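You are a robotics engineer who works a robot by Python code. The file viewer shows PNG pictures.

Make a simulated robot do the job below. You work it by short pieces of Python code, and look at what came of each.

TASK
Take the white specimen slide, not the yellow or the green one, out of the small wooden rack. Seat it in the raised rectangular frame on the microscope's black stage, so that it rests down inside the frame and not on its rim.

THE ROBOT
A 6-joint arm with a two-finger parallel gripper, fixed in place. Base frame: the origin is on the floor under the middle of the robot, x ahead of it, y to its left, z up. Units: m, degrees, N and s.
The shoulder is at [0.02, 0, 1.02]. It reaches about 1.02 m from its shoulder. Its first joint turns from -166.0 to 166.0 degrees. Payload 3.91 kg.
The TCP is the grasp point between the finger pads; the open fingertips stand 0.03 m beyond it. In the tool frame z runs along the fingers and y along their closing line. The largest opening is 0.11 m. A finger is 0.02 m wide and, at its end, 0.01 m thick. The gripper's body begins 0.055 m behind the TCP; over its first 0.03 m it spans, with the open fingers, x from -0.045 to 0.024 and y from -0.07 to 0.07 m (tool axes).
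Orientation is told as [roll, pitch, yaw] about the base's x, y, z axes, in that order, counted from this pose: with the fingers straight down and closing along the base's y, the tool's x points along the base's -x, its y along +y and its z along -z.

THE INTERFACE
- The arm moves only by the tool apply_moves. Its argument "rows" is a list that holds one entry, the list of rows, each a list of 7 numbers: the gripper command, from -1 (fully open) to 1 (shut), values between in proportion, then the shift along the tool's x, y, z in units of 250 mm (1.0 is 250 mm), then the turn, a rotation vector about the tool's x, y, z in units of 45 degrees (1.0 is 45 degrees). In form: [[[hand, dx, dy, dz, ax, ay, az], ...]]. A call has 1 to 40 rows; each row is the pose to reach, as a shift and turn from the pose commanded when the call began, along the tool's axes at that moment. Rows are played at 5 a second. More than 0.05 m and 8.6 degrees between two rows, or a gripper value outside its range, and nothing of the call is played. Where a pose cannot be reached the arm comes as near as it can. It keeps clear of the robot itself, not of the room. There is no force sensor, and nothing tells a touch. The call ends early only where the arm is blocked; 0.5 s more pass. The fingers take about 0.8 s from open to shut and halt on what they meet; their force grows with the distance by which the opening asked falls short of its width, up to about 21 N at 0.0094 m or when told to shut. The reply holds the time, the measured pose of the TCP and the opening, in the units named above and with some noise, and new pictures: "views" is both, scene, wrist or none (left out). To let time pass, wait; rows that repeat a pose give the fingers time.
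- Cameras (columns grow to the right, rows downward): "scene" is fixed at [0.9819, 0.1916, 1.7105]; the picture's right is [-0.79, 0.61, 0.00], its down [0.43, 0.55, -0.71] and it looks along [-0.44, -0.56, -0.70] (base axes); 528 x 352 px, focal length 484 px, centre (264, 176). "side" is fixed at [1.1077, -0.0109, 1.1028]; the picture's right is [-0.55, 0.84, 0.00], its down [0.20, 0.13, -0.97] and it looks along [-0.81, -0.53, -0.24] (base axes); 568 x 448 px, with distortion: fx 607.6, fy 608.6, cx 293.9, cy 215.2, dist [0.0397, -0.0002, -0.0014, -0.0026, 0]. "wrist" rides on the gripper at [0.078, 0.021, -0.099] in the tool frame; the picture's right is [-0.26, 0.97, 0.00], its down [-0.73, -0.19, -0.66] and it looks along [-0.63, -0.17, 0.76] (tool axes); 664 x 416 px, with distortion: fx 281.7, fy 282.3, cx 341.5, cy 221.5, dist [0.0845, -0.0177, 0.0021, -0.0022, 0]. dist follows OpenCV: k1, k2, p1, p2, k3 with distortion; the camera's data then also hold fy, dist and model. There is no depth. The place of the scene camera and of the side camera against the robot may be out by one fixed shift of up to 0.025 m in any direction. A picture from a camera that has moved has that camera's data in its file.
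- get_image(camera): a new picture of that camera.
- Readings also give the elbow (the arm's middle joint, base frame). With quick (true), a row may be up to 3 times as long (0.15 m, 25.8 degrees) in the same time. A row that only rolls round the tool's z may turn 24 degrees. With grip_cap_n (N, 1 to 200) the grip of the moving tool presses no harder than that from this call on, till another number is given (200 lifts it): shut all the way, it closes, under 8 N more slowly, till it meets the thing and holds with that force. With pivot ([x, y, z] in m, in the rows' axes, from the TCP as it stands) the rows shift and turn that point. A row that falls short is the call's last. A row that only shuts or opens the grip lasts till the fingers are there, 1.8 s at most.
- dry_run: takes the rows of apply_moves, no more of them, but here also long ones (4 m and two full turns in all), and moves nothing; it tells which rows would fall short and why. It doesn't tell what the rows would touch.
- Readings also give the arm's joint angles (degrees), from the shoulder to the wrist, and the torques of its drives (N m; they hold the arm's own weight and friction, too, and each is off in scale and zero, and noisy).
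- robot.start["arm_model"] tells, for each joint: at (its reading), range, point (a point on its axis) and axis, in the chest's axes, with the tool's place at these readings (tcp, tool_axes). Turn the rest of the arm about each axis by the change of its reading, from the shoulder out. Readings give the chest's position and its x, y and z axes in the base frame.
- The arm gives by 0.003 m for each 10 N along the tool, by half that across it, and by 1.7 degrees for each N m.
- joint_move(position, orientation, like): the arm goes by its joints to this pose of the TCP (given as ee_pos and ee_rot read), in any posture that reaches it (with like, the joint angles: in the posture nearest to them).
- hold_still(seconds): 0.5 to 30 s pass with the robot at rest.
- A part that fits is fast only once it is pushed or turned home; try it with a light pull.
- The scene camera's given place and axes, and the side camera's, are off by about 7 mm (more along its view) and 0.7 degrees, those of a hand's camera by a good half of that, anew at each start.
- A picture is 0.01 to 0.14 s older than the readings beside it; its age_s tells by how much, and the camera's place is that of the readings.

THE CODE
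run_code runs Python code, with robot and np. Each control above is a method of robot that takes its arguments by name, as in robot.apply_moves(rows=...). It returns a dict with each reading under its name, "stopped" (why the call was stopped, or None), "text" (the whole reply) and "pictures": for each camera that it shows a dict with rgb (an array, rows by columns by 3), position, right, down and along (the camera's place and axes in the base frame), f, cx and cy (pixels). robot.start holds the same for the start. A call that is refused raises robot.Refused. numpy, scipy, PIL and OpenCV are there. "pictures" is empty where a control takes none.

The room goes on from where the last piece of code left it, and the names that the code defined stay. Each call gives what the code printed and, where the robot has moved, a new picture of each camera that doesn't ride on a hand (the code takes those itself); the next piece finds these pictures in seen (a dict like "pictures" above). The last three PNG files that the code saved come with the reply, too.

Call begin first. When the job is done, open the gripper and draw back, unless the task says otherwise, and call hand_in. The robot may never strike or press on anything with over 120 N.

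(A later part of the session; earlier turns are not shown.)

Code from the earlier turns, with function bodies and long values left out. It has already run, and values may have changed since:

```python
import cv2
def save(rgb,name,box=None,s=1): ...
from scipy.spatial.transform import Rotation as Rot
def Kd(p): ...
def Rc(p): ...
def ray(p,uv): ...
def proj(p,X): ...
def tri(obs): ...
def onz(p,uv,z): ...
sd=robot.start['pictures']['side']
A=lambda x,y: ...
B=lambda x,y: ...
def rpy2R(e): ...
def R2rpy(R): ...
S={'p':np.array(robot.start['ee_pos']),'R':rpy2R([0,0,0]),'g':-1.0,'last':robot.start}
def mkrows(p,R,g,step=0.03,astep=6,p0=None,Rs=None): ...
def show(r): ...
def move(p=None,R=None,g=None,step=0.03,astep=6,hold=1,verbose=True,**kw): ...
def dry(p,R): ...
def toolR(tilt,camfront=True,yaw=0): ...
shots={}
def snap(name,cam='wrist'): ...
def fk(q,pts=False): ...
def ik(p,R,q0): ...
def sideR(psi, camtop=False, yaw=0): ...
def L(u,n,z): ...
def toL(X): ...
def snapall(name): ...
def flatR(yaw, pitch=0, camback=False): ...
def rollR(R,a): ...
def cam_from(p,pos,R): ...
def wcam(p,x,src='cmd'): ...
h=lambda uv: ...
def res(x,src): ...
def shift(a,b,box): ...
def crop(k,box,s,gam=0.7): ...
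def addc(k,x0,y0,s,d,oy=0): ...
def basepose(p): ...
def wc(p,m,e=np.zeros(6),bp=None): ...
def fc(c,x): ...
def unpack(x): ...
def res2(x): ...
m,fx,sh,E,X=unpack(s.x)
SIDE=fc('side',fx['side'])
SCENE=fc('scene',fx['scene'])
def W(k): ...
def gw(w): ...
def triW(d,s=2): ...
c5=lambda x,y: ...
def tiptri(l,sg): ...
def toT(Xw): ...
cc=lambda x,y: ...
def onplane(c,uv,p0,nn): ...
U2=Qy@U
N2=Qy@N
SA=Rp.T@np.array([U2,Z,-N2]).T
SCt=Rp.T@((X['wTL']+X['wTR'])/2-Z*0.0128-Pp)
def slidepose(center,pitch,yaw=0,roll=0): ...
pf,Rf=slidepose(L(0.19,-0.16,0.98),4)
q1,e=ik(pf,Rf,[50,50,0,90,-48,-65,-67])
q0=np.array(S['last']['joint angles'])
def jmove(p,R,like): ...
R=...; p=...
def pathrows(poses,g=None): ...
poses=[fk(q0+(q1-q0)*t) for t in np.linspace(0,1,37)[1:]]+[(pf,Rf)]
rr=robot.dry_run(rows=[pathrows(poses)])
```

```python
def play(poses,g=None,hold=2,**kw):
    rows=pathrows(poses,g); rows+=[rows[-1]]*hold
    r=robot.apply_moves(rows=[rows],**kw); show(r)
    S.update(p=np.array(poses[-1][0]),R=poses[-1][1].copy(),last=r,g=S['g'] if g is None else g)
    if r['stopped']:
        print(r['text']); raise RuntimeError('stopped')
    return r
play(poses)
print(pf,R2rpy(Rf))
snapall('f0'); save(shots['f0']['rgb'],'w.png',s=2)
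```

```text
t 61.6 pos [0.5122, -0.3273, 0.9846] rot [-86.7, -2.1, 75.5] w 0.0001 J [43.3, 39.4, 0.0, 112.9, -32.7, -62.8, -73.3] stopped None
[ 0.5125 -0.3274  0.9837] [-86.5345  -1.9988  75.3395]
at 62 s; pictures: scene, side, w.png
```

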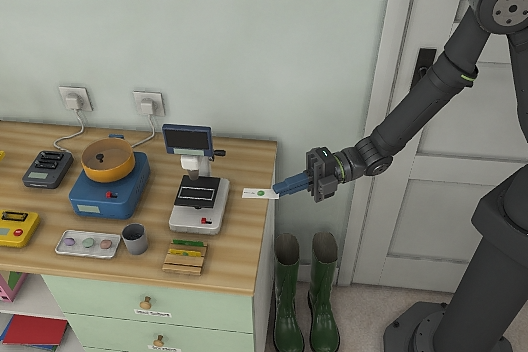

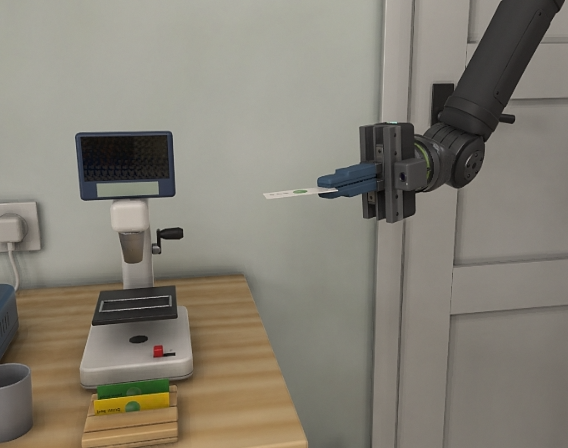

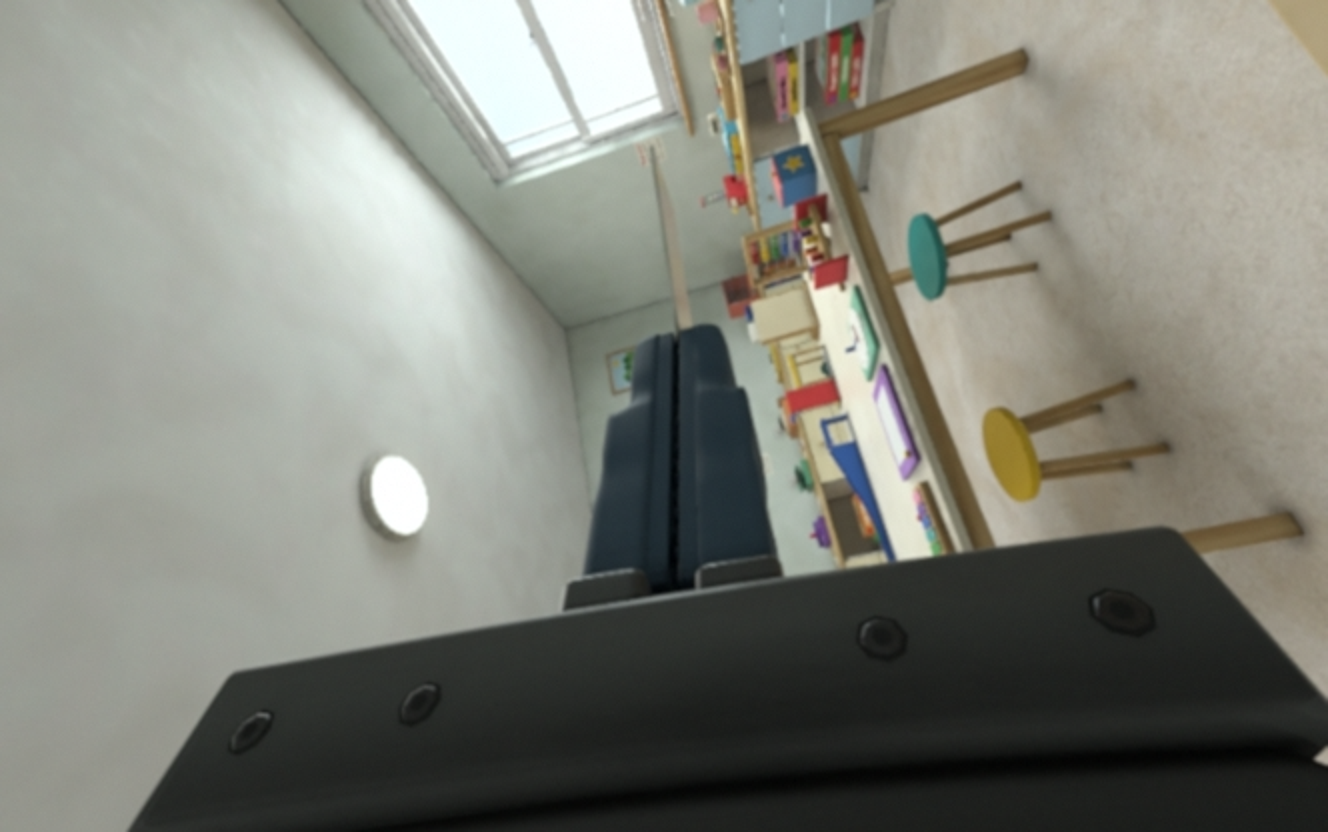

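```python
def slidecorners(p=None,R=None,dz=0):
    p=S['p'] if p is None else p; R=S['R'] if R is None else R
    return np.array([p+R@(SCt+SA@np.array([a*0.0378,b*0.013,dz])) for a,b in((-1,-1),(-1,1),(1,1),(1,-1))])
def overlay(k,cam,box,s,polys,gam=0.7):
    im=crop(k,box,s,gam).copy()
    for P,col in polys:
        uv=(proj(cam,P)+.5-np.array(box[:2]))*s
        for q in uv: cv2.circle(im,tuple(int(round(v)) for v in q),3,col,-1)
    return im
FR=np.array([X[n] for n in('fFL','fBL','fBR','fFR')])
move(*slidepose(L(0.15,-0.04,0.87),4),step=0.02)
move(*slidepose(L(0.075,-0.0246,0.845),4),step=0.012)
move(*slidepose(L(0.043,-0.0246,0.835),4),step=0.008,hold=2); snapall('h0')
pol=[(slidecorners(),(255,0,0)),(FR,(0,255,255))]
save(overlay('h0_side',SIDE,(85,255,245,345),8,pol),'a.png')
save(overlay('h0_scene',SCENE,(165,160,255,220),12,pol),'b.png')
save(overlay('h0',W('h0'),(200,0,520,260),4,pol),'c.png')
```

```text
t 64.0 pos [0.4583, -0.4406, 0.8753] rot [-86.8, -2.1, 75.5] w 0.0001 J [58.4, 57.9, 0.0, 100.7, -46.9, -71.6, -72.4] stopped None
t 66.1 pos [0.5009, -0.504, 0.8488] rot [-86.7, -2.1, 75.5] w 0.0001 J [58.1, 64.9, 0.0, 86.2, -48.7, -66.5, -66.6] stopped None
t 67.5 pos [0.5242, -0.5274, 0.8389] rot [-86.7, -2.1, 75.5] w 0.0001 J [57.3, 68.1, 0.0, 79.8, -49.0, -64.0, -64.2] stopped None
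at 68 s; pictures: scene, side, a.png, b.png, c.png
```

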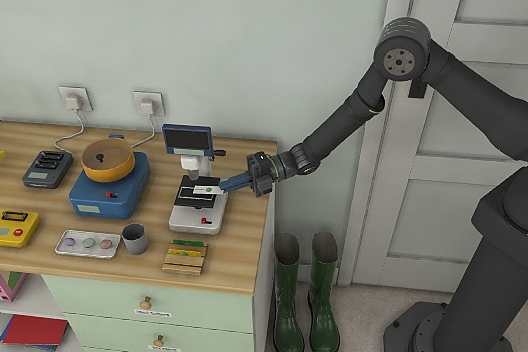

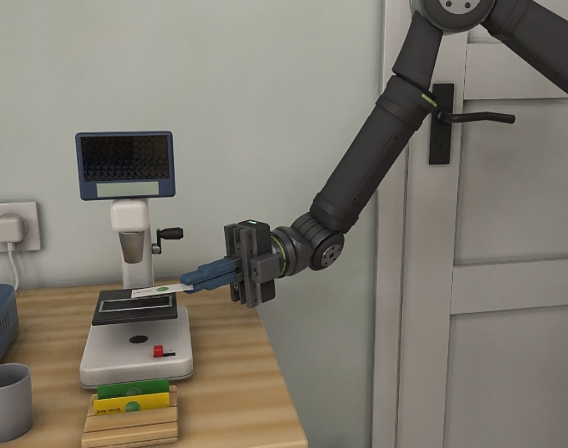

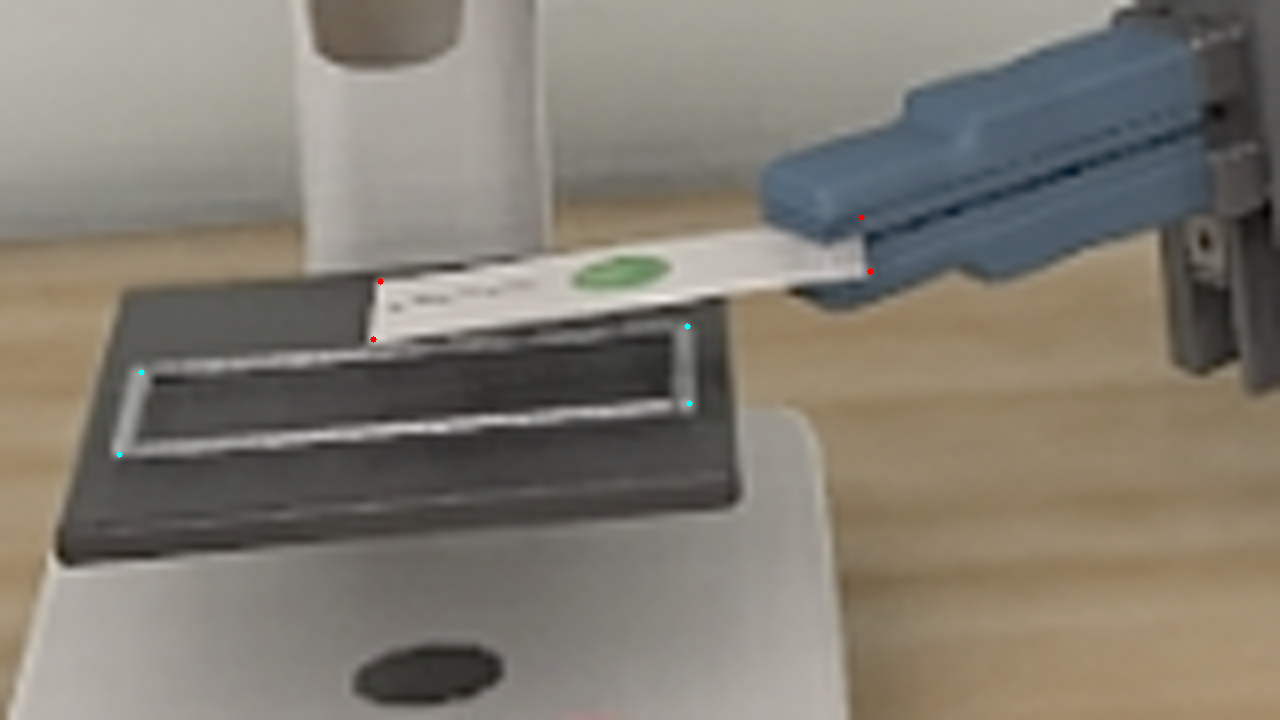

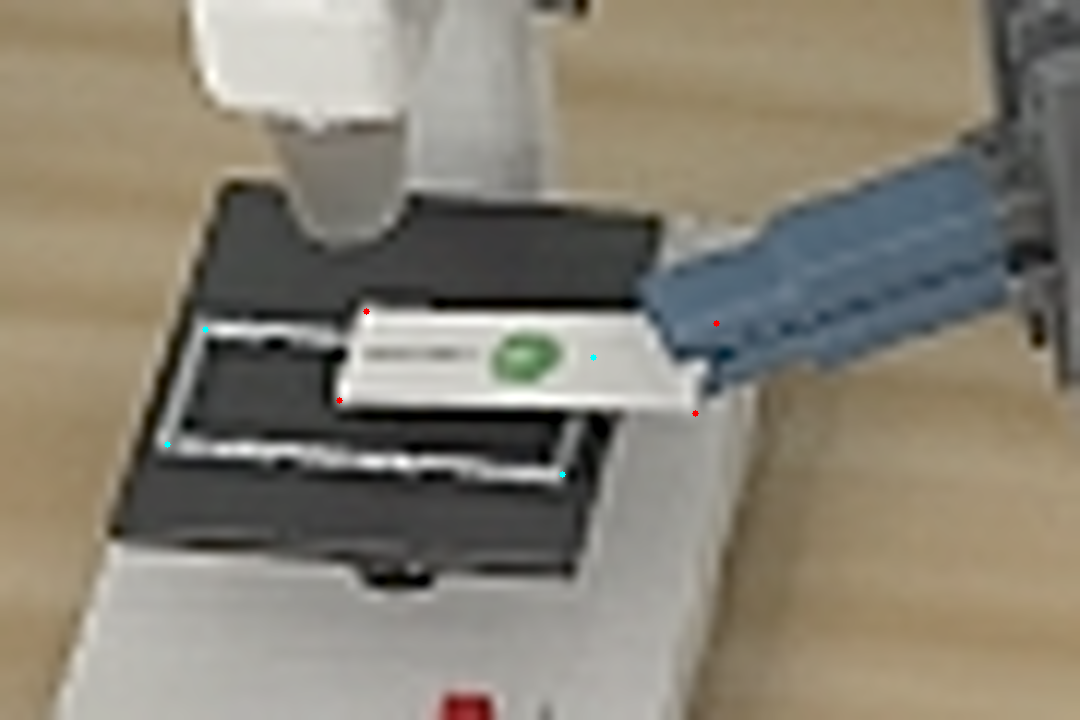

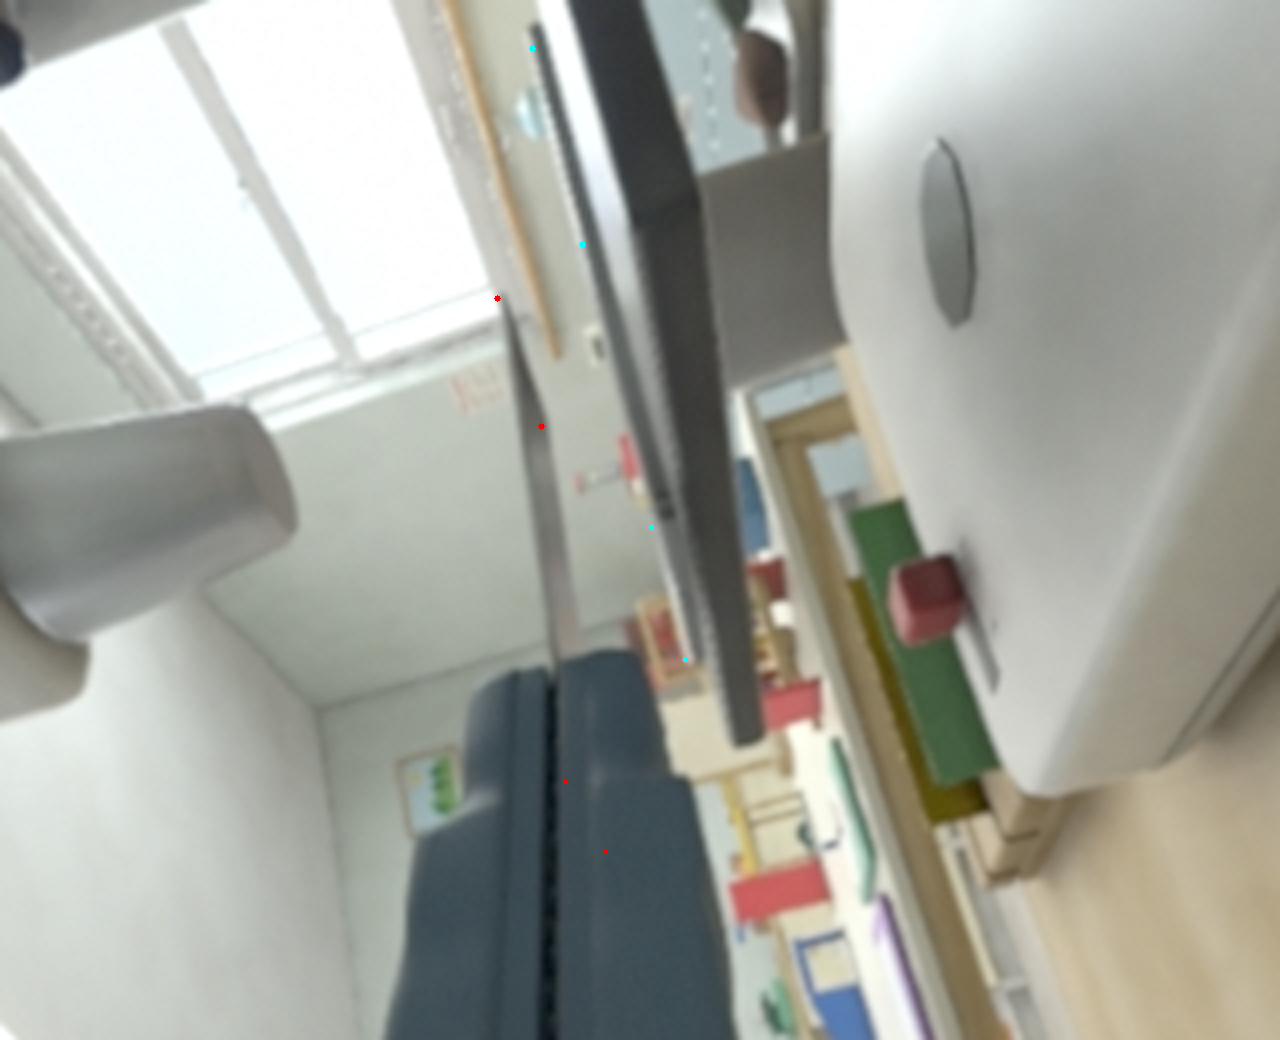

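```python
move(*slidepose(L(0.0412,-0.0246,0.8225),3.2),step=0.003,hold=2); snapall('h1')
def look(k,extra=[]):
    pol=[(FR,(0,255,255))]+extra
    save(overlay(k+'_side',SIDE,(85,265,225,345),9,pol),'a.png')
    save(overlay(k+'_scene',SCENE,(165,165,245,220),13,pol),'b.png')
look('h1',[(slidecorners(),(255,0,0))])
save(crop('h1',(270,0,410,210),6),'c.png')
```

```text
t 69.0 pos [0.5256, -0.5275, 0.8255] rot [-87.2, -1.9, 75.4] w 0.0001 J [57.2, 70.0, 0.0, 78.6, -48.4, -64.9, -65.1] stopped None
at 69 s; pictures: scene, side, a.png, b.png, c.png
```

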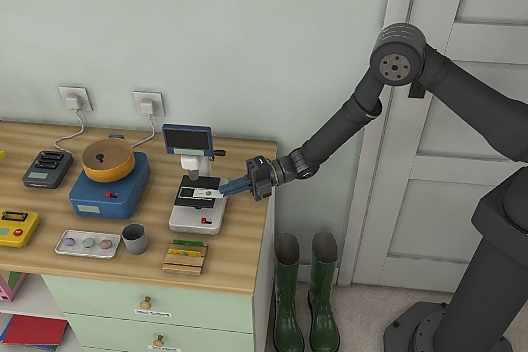

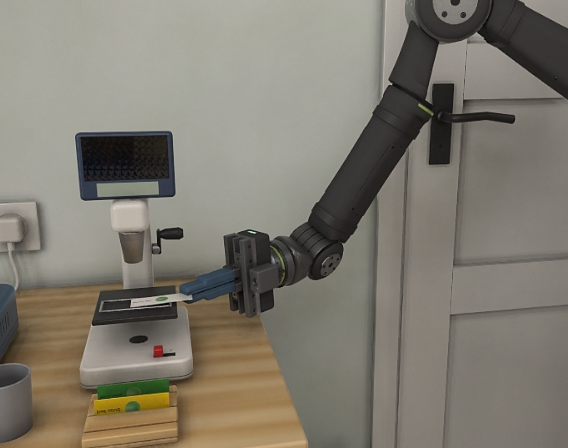

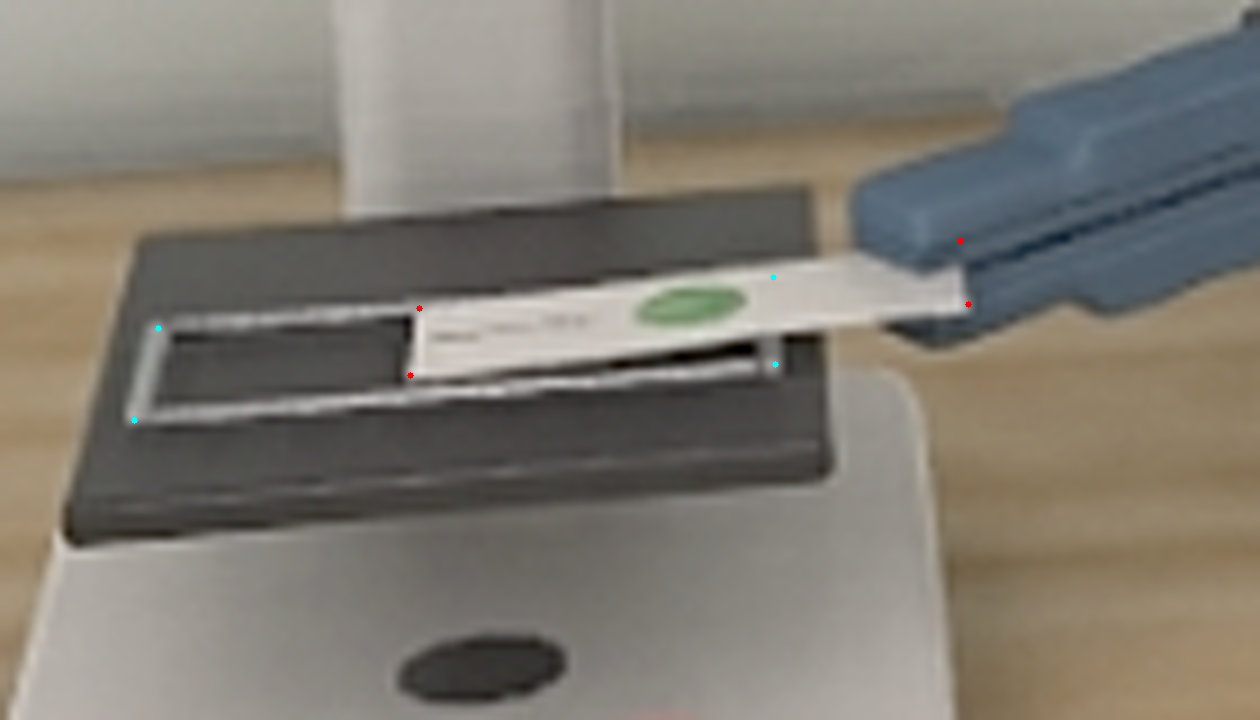

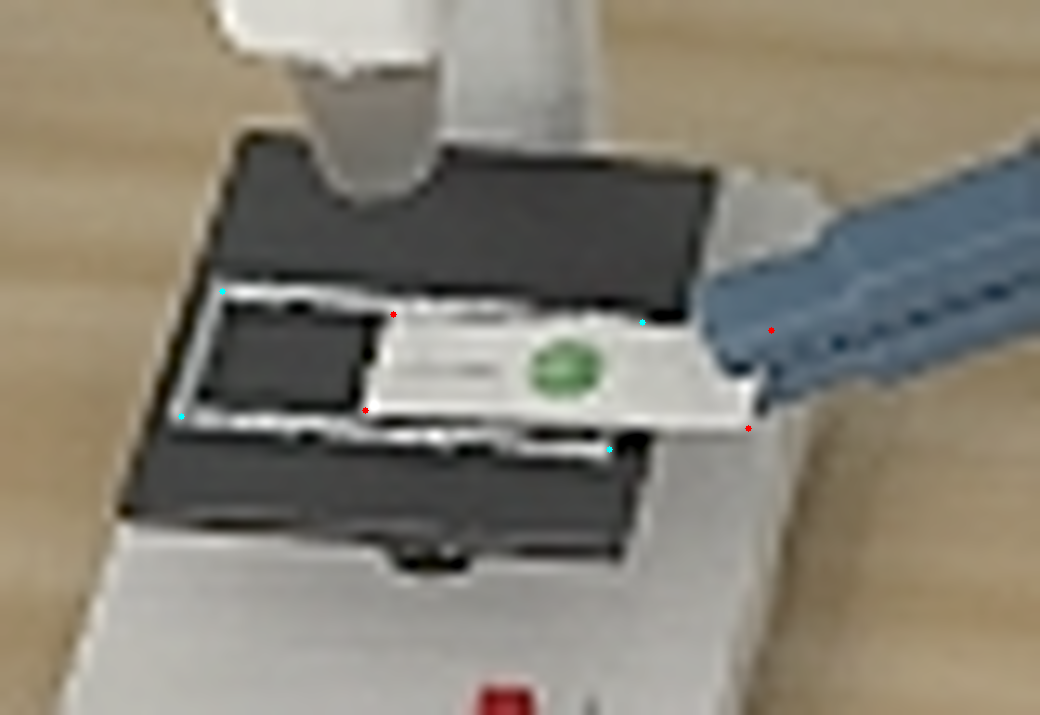

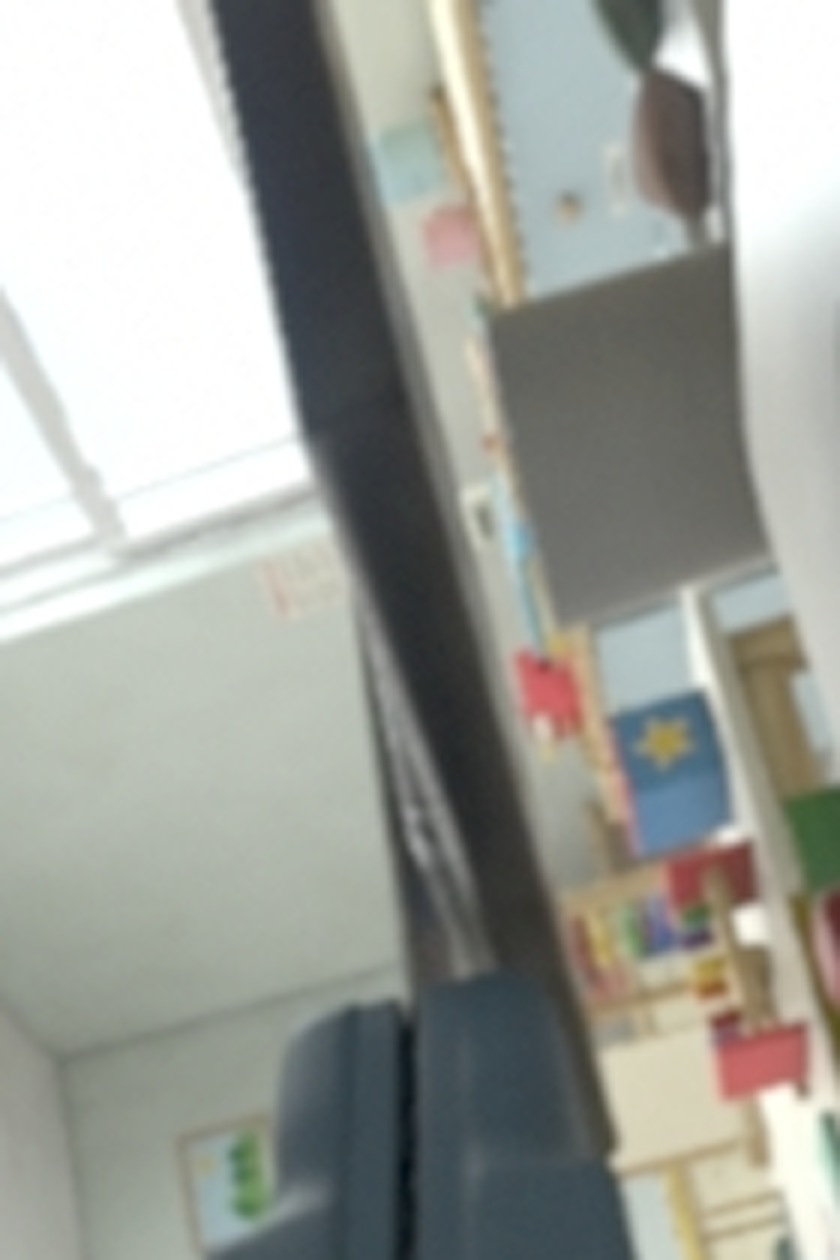

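```python
move(*slidepose(L(0.0402,-0.0246,0.8197),3.2),step=0.001,hold=2); snapall('h2')
rows=[[gw(w),0,0,0,0,0,0] for w in(0.001,0.002,0.003,0.004,0.005,0.006,0.007,0.008,0.01,0.012,0.014,0.014,0.014,0.014)]
r=robot.apply_moves(rows=[rows]); show(r); S['g']=gw(0.014); S['last']=r
snapall('h3')
pol=[(FR,(0,255,255)),(slidecorners(),(255,0,0))]
save(np.vstack([overlay(k+'_side',SIDE,(85,275,225,335),9,pol) for k in('h2','h3')]),'a.png')
save(np.vstack([overlay(k+'_scene',SCENE,(165,172,245,212),13,pol) for k in('h2','h3')]),'b.png')
save(np.hstack([crop(k,(290,40,390,210),6) for k in('h2','h3')]),'c.png')
```

```text
t 70.1 pos [0.5265, -0.528, 0.8215] rot [-87.2, -1.9, 75.4] w 0.0001 J [57.1, 70.3, 0.0, 78.3, -48.4, -64.9, -65.1] stopped None
t 73.5 pos [0.5264, -0.528, 0.8215] rot [-87.2, -1.9, 75.4] w 0.0143 J [57.1, 70.3, 0.0, 78.3, -48.4, -64.9, -65.1] stopped None
at 74 s; pictures: scene, side, a.png, b.png, c.png
```

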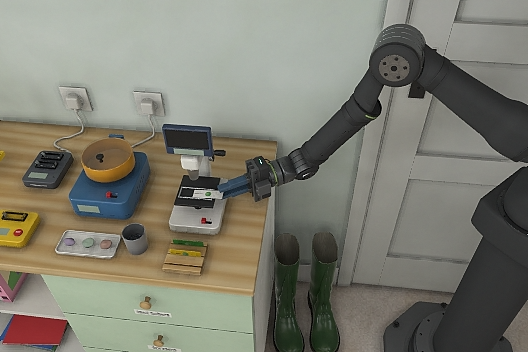

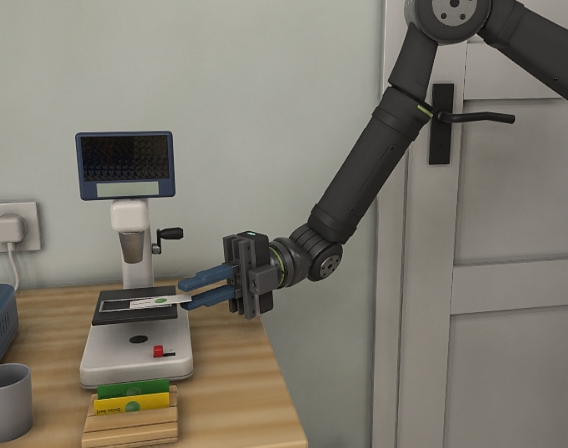

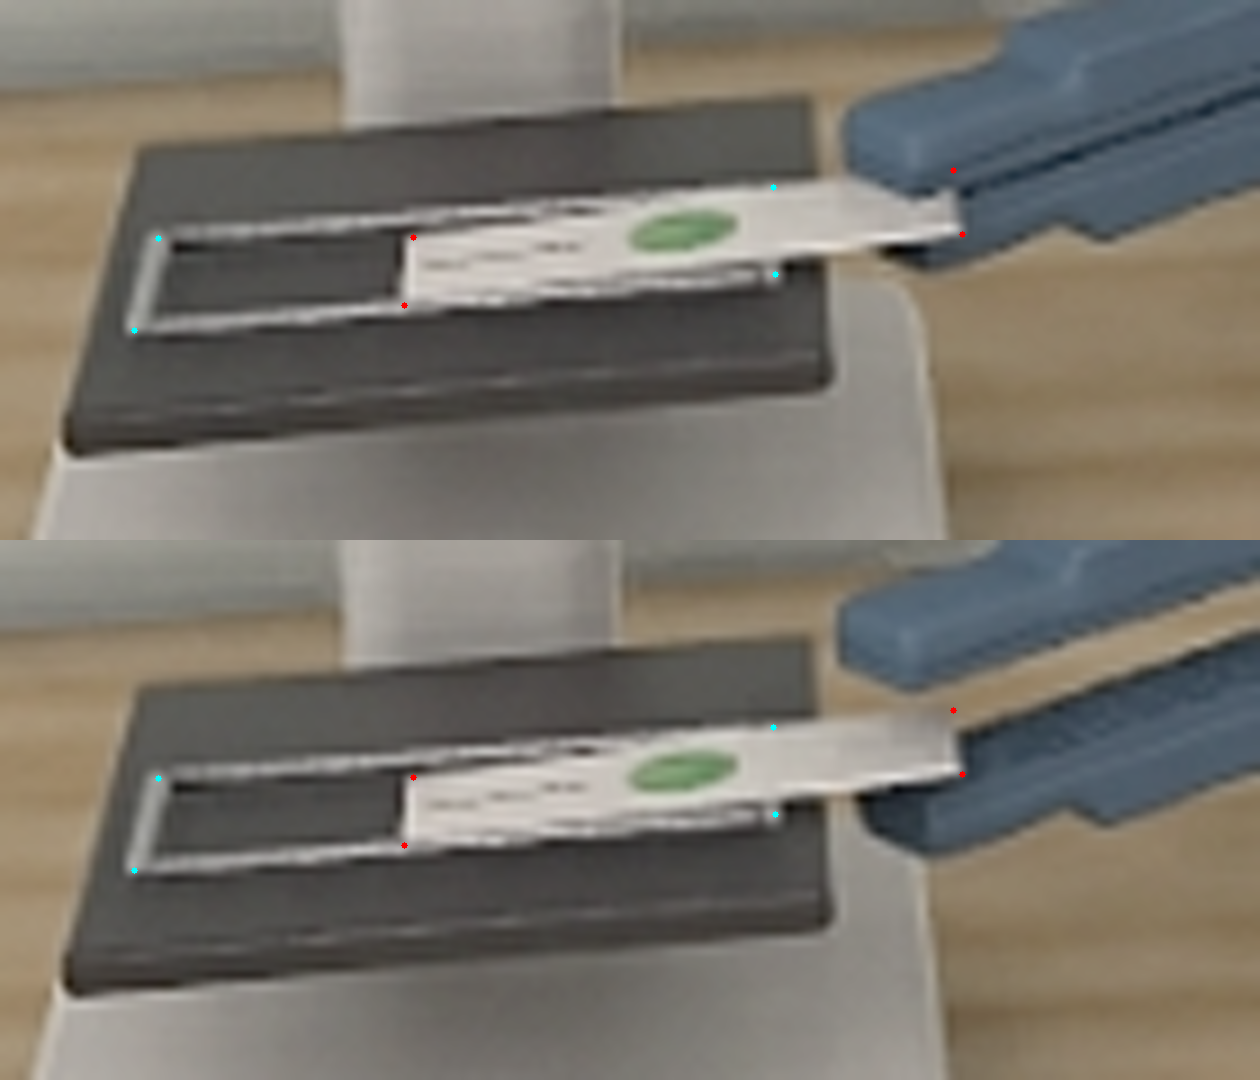

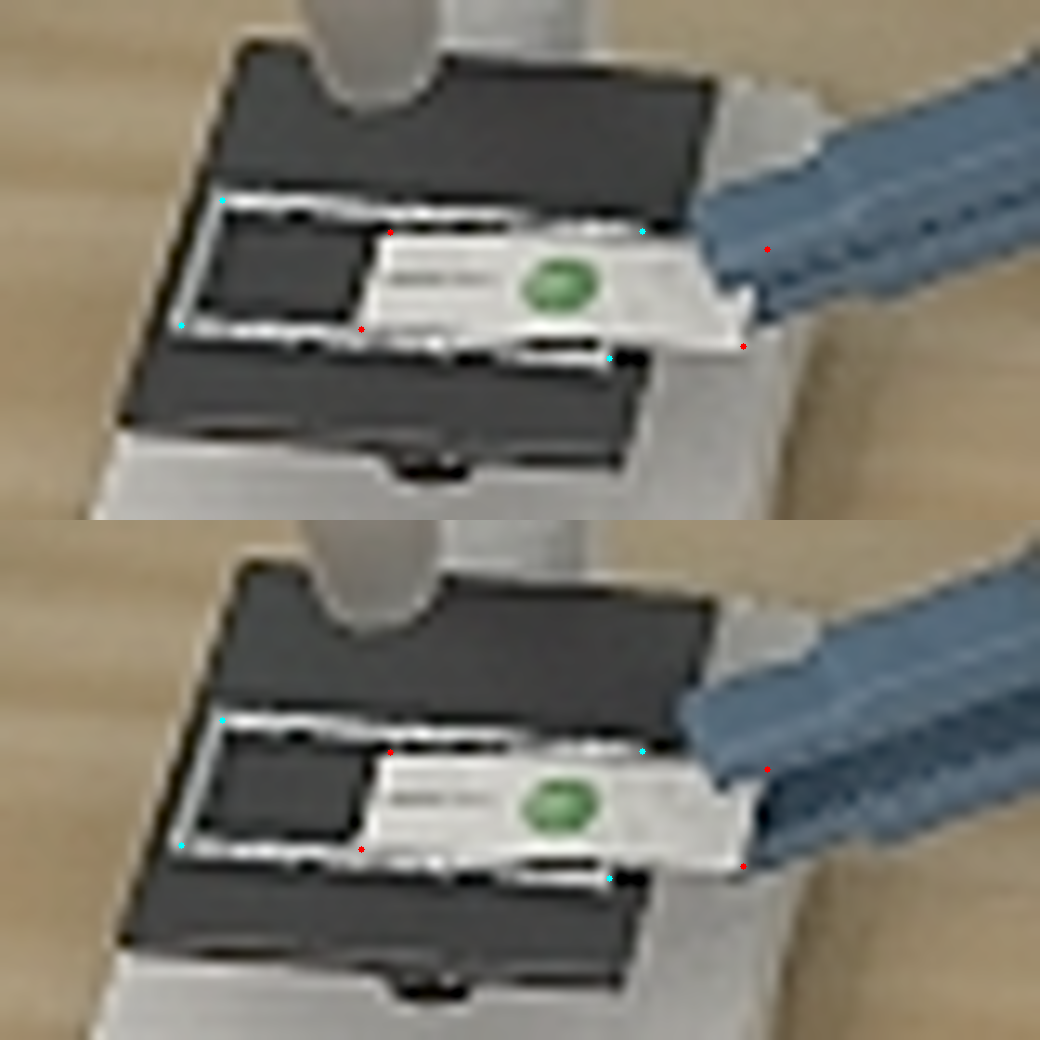

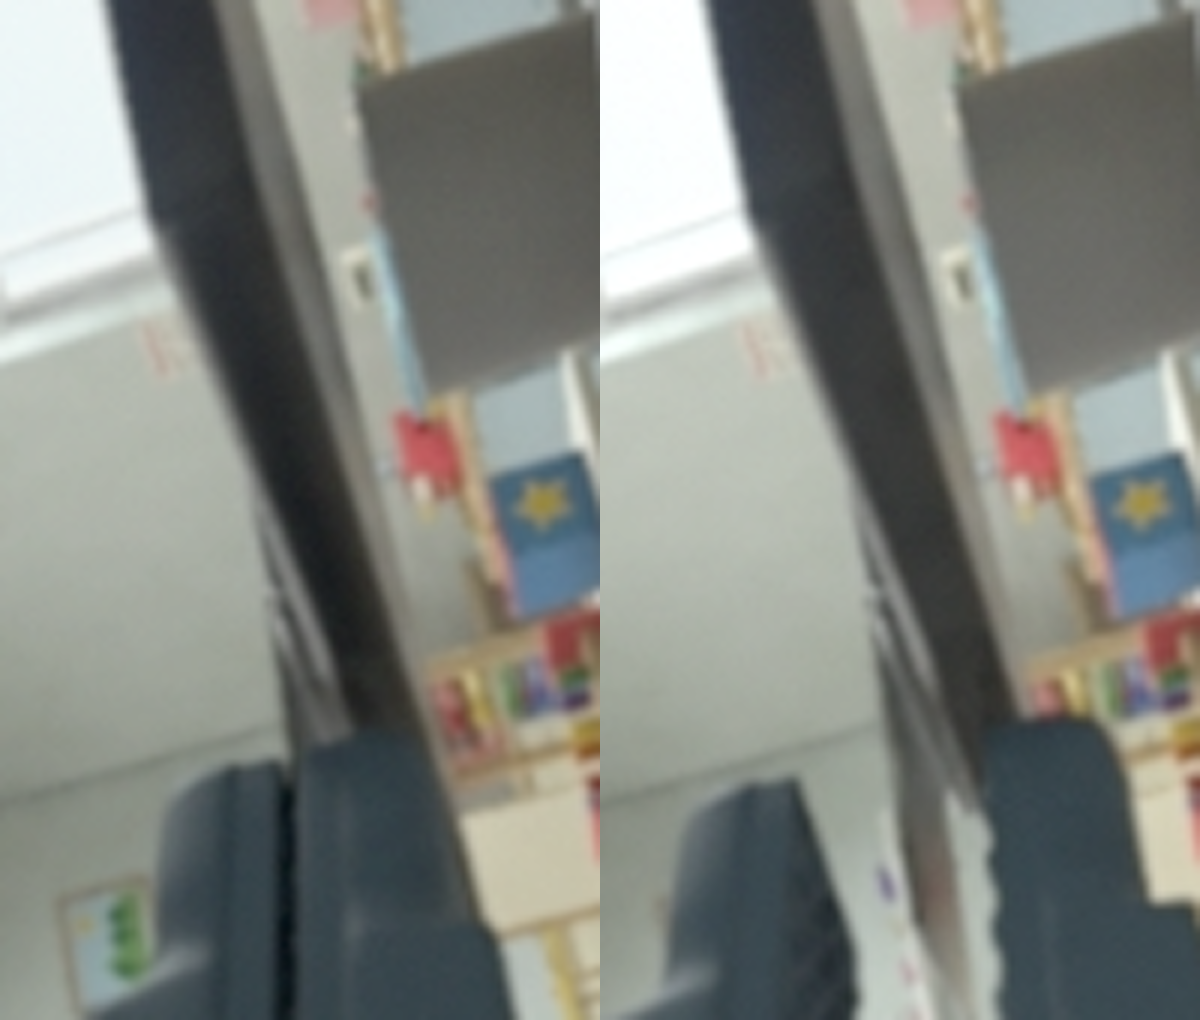

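```python
SC_rest=slidecorners(); print(toL(SC_rest))
move(S['p']-S['R'][:,2]*0.03,step=0.005)
move(L(0.19,-0.01,0.86),step=0.02)
Rg=sideR(62,False,-0.6)
print(ik(L(0.09,-0.025,0.84),Rg,[45,60,0,80,0,-20,0]))
move(L(0.17,-0.0255,0.86),Rg,g=gw(0.042),astep=5)
move(L(0.125,-0.0252,0.846),step=0.01,hold=2); snapall('g0')
pol=[(FR,(0,255,255)),(SC_rest,(255,0,0))]
save(overlay('g0_side',SIDE,(85,265,245,345),8,pol),'a.png')
save(overlay('g0',W('g0'),(230,110,450,260),6,pol),'b.png')
```

```text
[[ 0.0023 -0.0372  0.8176]
 [ 0.0026 -0.0112  0.8176]
 [ 0.0781 -0.012   0.8218]
 [ 0.0778 -0.038   0.8218]]
t 75.2 pos [0.4978, -0.5222, 0.8243] rot [-87.2, -1.9, 75.4] w 0.0143 J [59.3, 68.9, 0.0, 82.4, -49.6, -67.4, -66.6] stopped None
t 76.8 pos [0.4608, -0.458, 0.8605] rot [-87.2, -1.9, 75.4] w 0.0143 J [59.2, 60.6, 0.0, 97.3, -47.6, -71.8, -72.0] stopped None
(array([ 44.6,  57.1,   0. ,  85.7,  -0. , -24.8,   0. ]), 0.0)
t 81.7 pos [0.4865, -0.4597, 0.8608] rot [0.3, -61.8, -45.0] w 0.0424 J [44.6, 49.2, 0.0, 100.4, -0.1, -31.5, 0.2] stopped None
t 83.1 pos [0.5202, -0.4917, 0.847] rot [0.3, -62.0, -44.8] w 0.0424 J [44.6, 53.9, 0.0, 92.1, -0.1, -27.9, 0.2] stopped None
at 83 s; pictures: scene, side, a.png, b.png
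```

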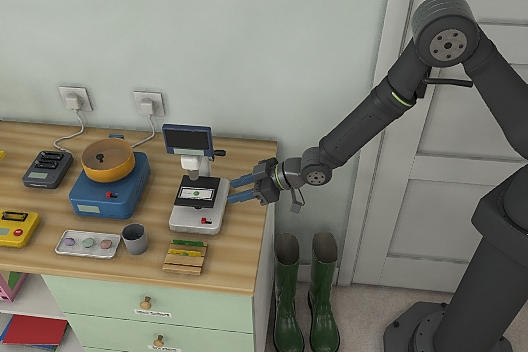

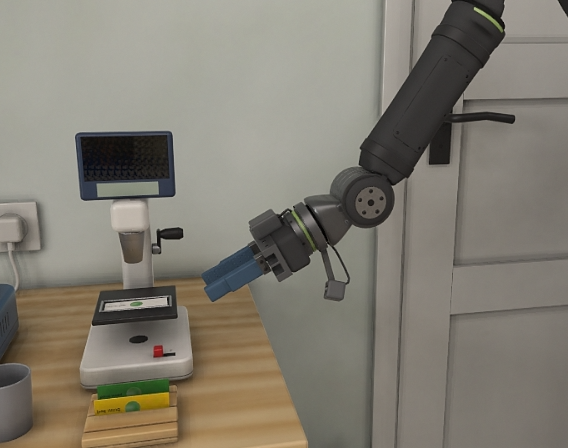

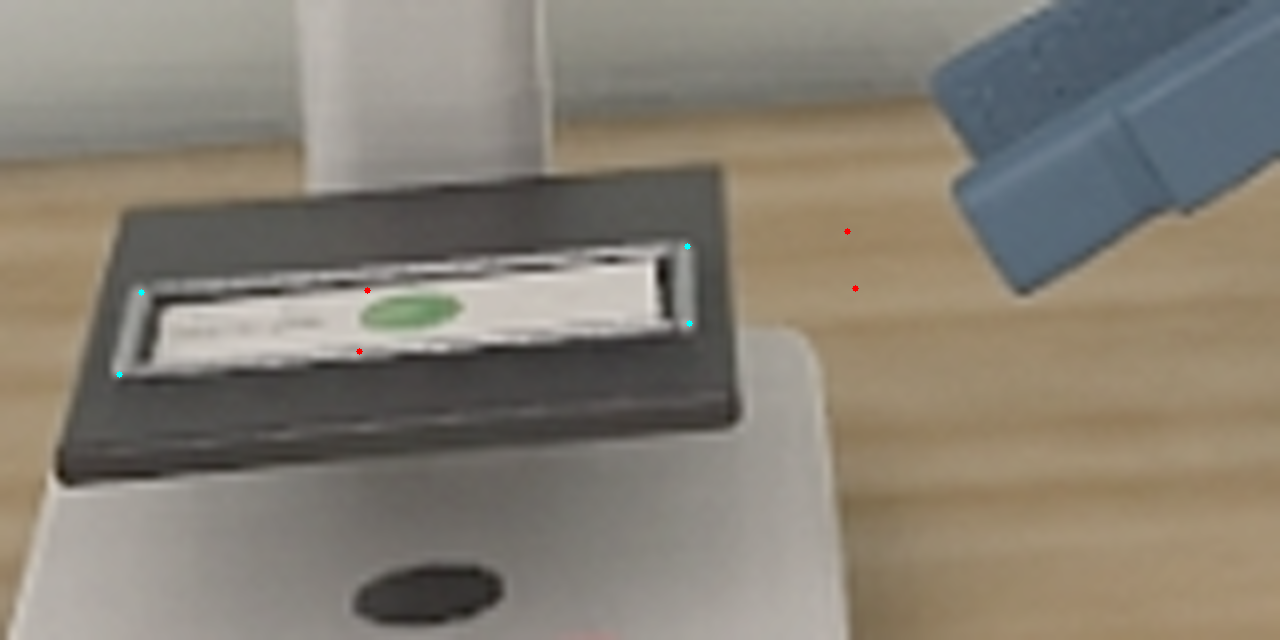

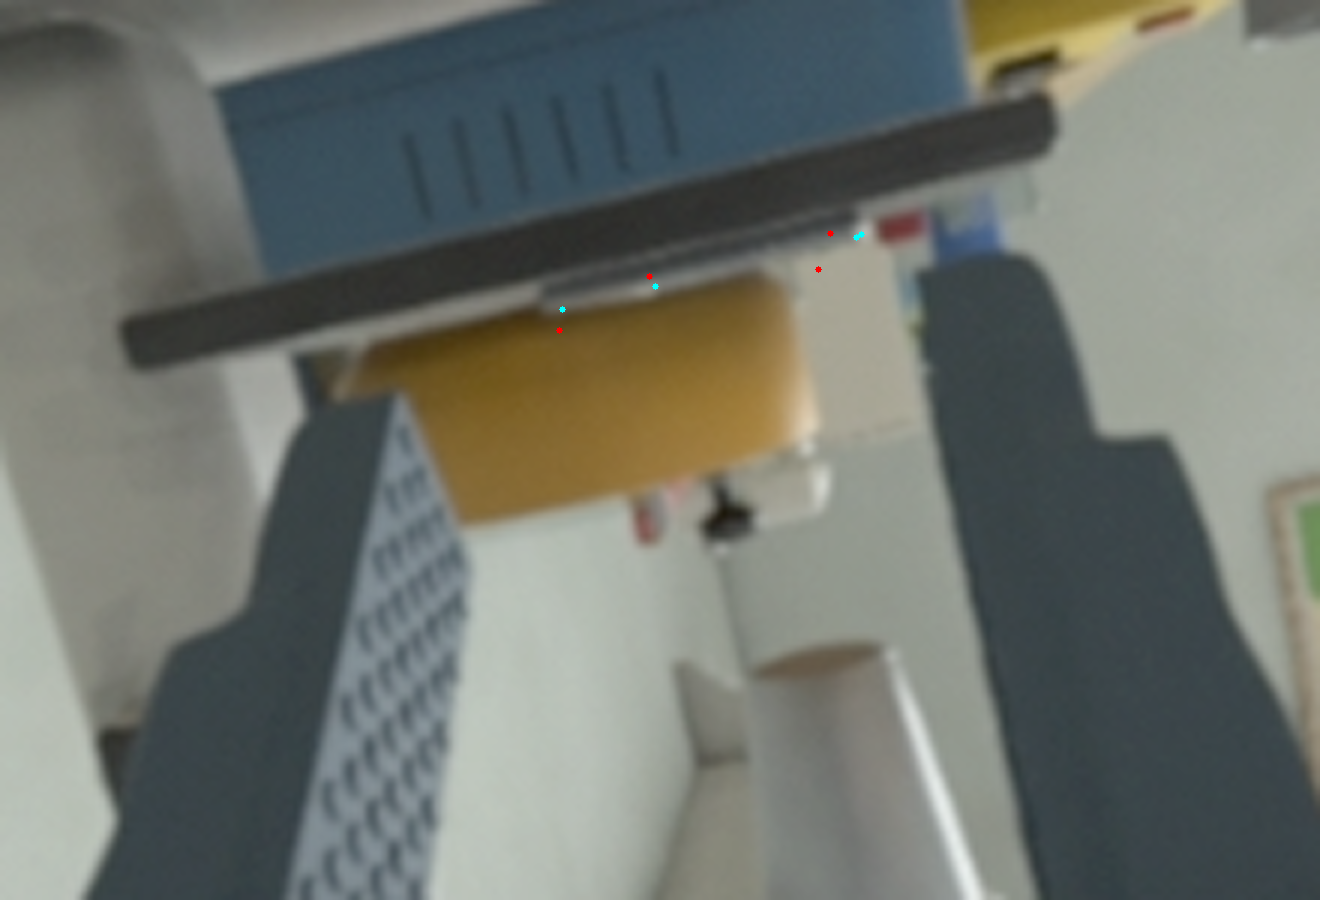

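```python
move(L(0.16,-0.0255,0.88),step=0.02)
move(L(0.15,-0.0255,0.89),sideR(15,False,-0.6),g=-1,astep=3)
move(L(0.135,-0.035,0.885),sideR(12,False,-0.6),step=0.01,hold=2); snapall('k0')
def flatslide(z,du=0,dn=0): 
    c=L(0.010+du,-0.0243+dn,z); return np.array([c+U2*a*0.0378+N2*b*0.013 for a,b in((-1,-1),(-1,1),(1,1),(1,-1))])
pol=[(FR,(0,255,255)),(flatslide(0.8174),(255,0,0))]
print(proj(W('k0'),FR))
save(overlay('k0_side',SIDE,(85,275,195,335),11,pol),'a.png')
save(overlay('k0_scene',SCENE,(165,172,230,212),16,pol),'b.png')
uv=proj(W('k0'),FR).mean(0).astype(int)
save(overlay('k0',W('k0'),(uv[0]-60,uv[1]-45,uv[0]+60,uv[1]+45),10,pol),'c.png')
```

```text
t 84.4 pos [0.4946, -0.4677, 0.8805] rot [0.3, -62.0, -44.8] w 0.0424 J [44.6, 47.3, 0.0, 99.1, -0.1, -28.3, 0.2] stopped None
t 87.9 pos [0.4994, -0.4747, 0.8901] rot [0.3, -14.9, -44.7] w 0.1097 J [44.7, 48.5, 0.0, 72.6, 0.3, 43.8, -0.2] stopped None
t 88.8 pos [0.5177, -0.4778, 0.8843] rot [0.0, -12.0, -44.6] w 0.1097 J [43.7, 51.8, 0.0, 66.9, -0.5, 49.3, 1.2] stopped None
[[385.0602 260.8602]
 [353.514  266.4393]
 [331.6234 220.9484]
 [372.0093 212.8478]]
at 89 s; pictures: scene, side, a.png, b.png, c.png
```

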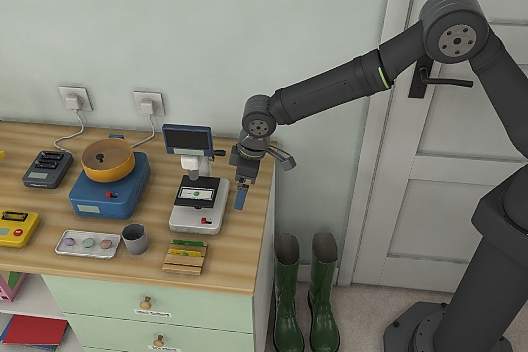

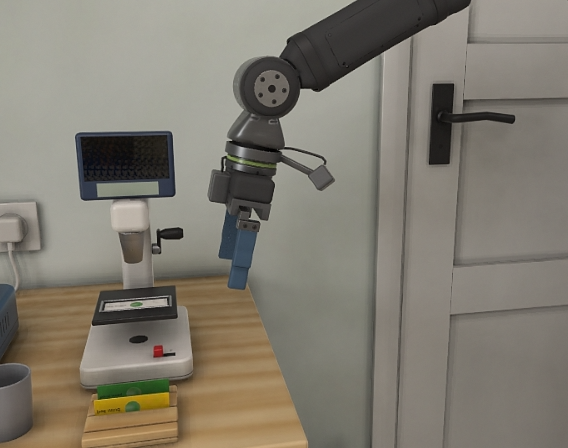

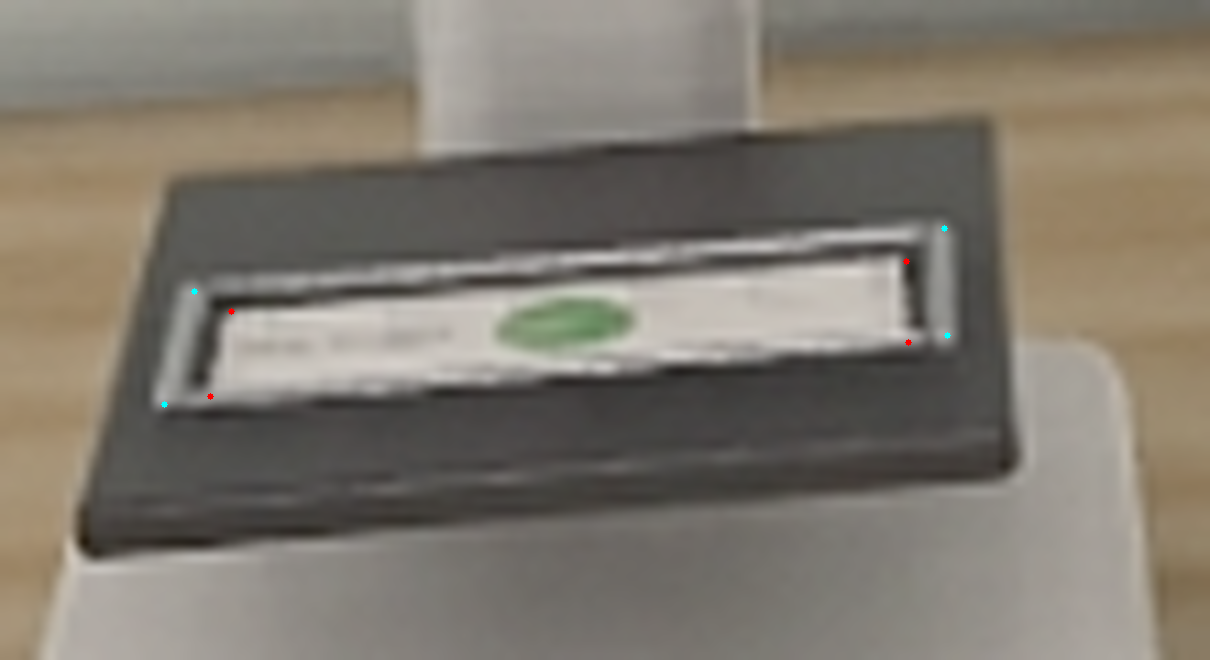

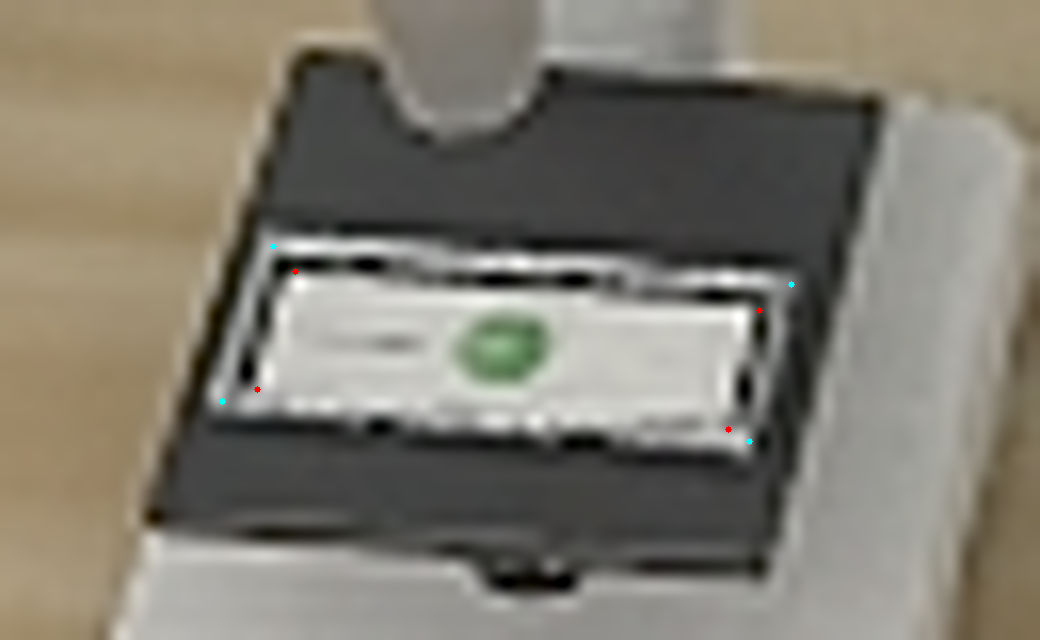

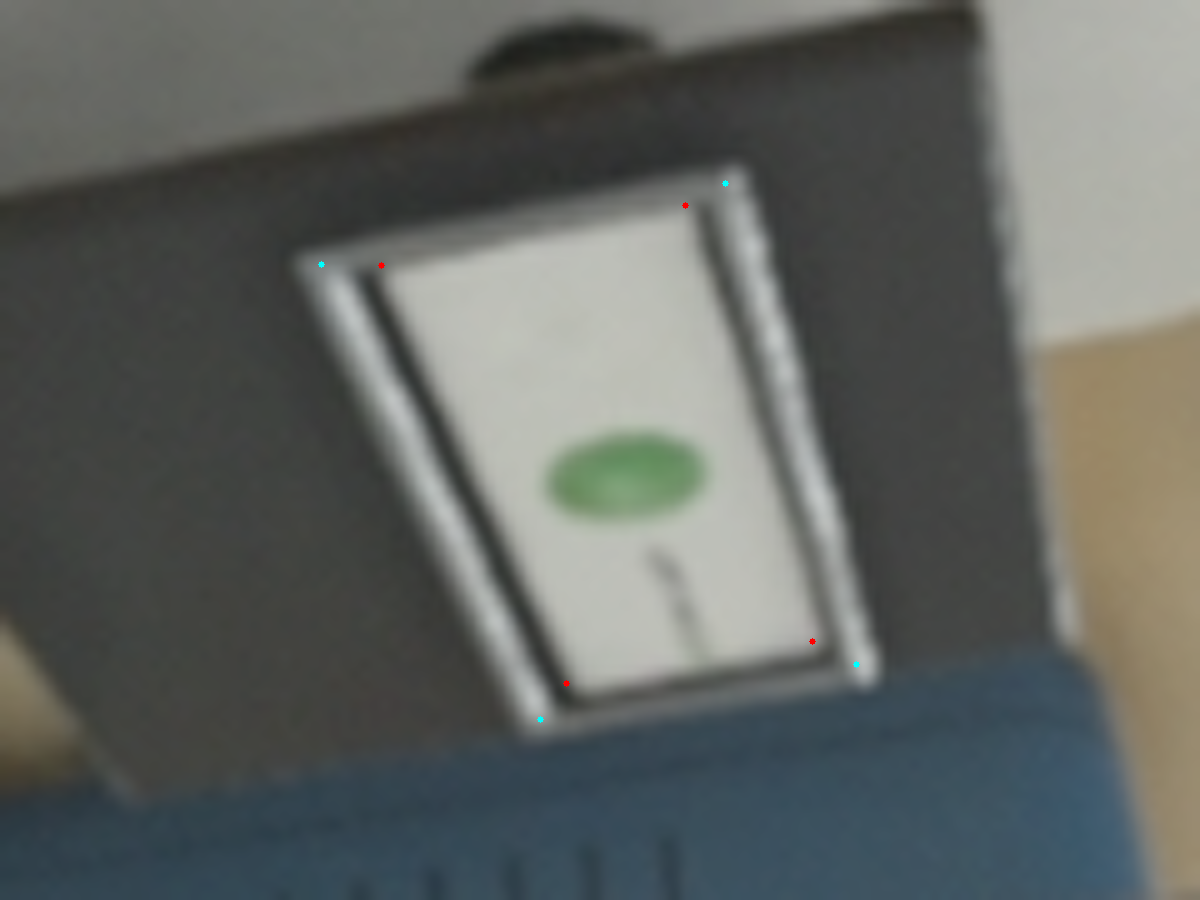

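```python
move(L(0.22,-0.08,0.97),step=0.02)
move(L(0.28,-0.12,1.02),step=0.02)
r=robot.hold_still(seconds=5); S['last']=r; snapall('end')
e=shots['end_side']
print('slide',shift(shots['k0_side'],e,(95,292,178,316)))
print('microscope',shift(shots['v8_side'],e,(68,125,180,205)),'switch',shift(shots['v8_side'],e,(145,340,198,385)),'crank',shift(shots['v8_side'],e,(150,220,190,260)))
print('rack',shift(sd,e,(78,434,185,448)),'yellow/green',shift(sd,e,(90,376,178,406)),'cup',shift(sd,e,(0,358,45,445)))
save(np.hstack([sd['rgb'][190:448,40:240],e['rgb'][190:448,40:240]]),'a.png',s=3.5)
```

```text
t 90.6 pos [0.4884, -0.386, 0.9711] rot [-0.1, -12.1, -44.6] w 0.1097 J [39.0, 35.7, 0.0, 81.2, -1.7, 51.1, 6.5] stopped None
t 92.1 pos [0.4732, -0.3154, 1.0198] rot [-0.1, -12.1, -44.6] w 0.1097 J [34.0, 25.9, 0.0, 88.1, -2.9, 54.2, 12.1] stopped None
slide [-0.02 -0.01  1.  ]
microscope [-0.01 -0.02  1.  ] switch [-0.   -0.01  1.  ] crank [0.01 0.01 1.  ]
rack [ 0.   -0.1   0.97] yellow/green [-0.08  0.    0.97] cup [-0.01  0.02  1.  ]
at 97 s; pictures: scene, side, a.png
```

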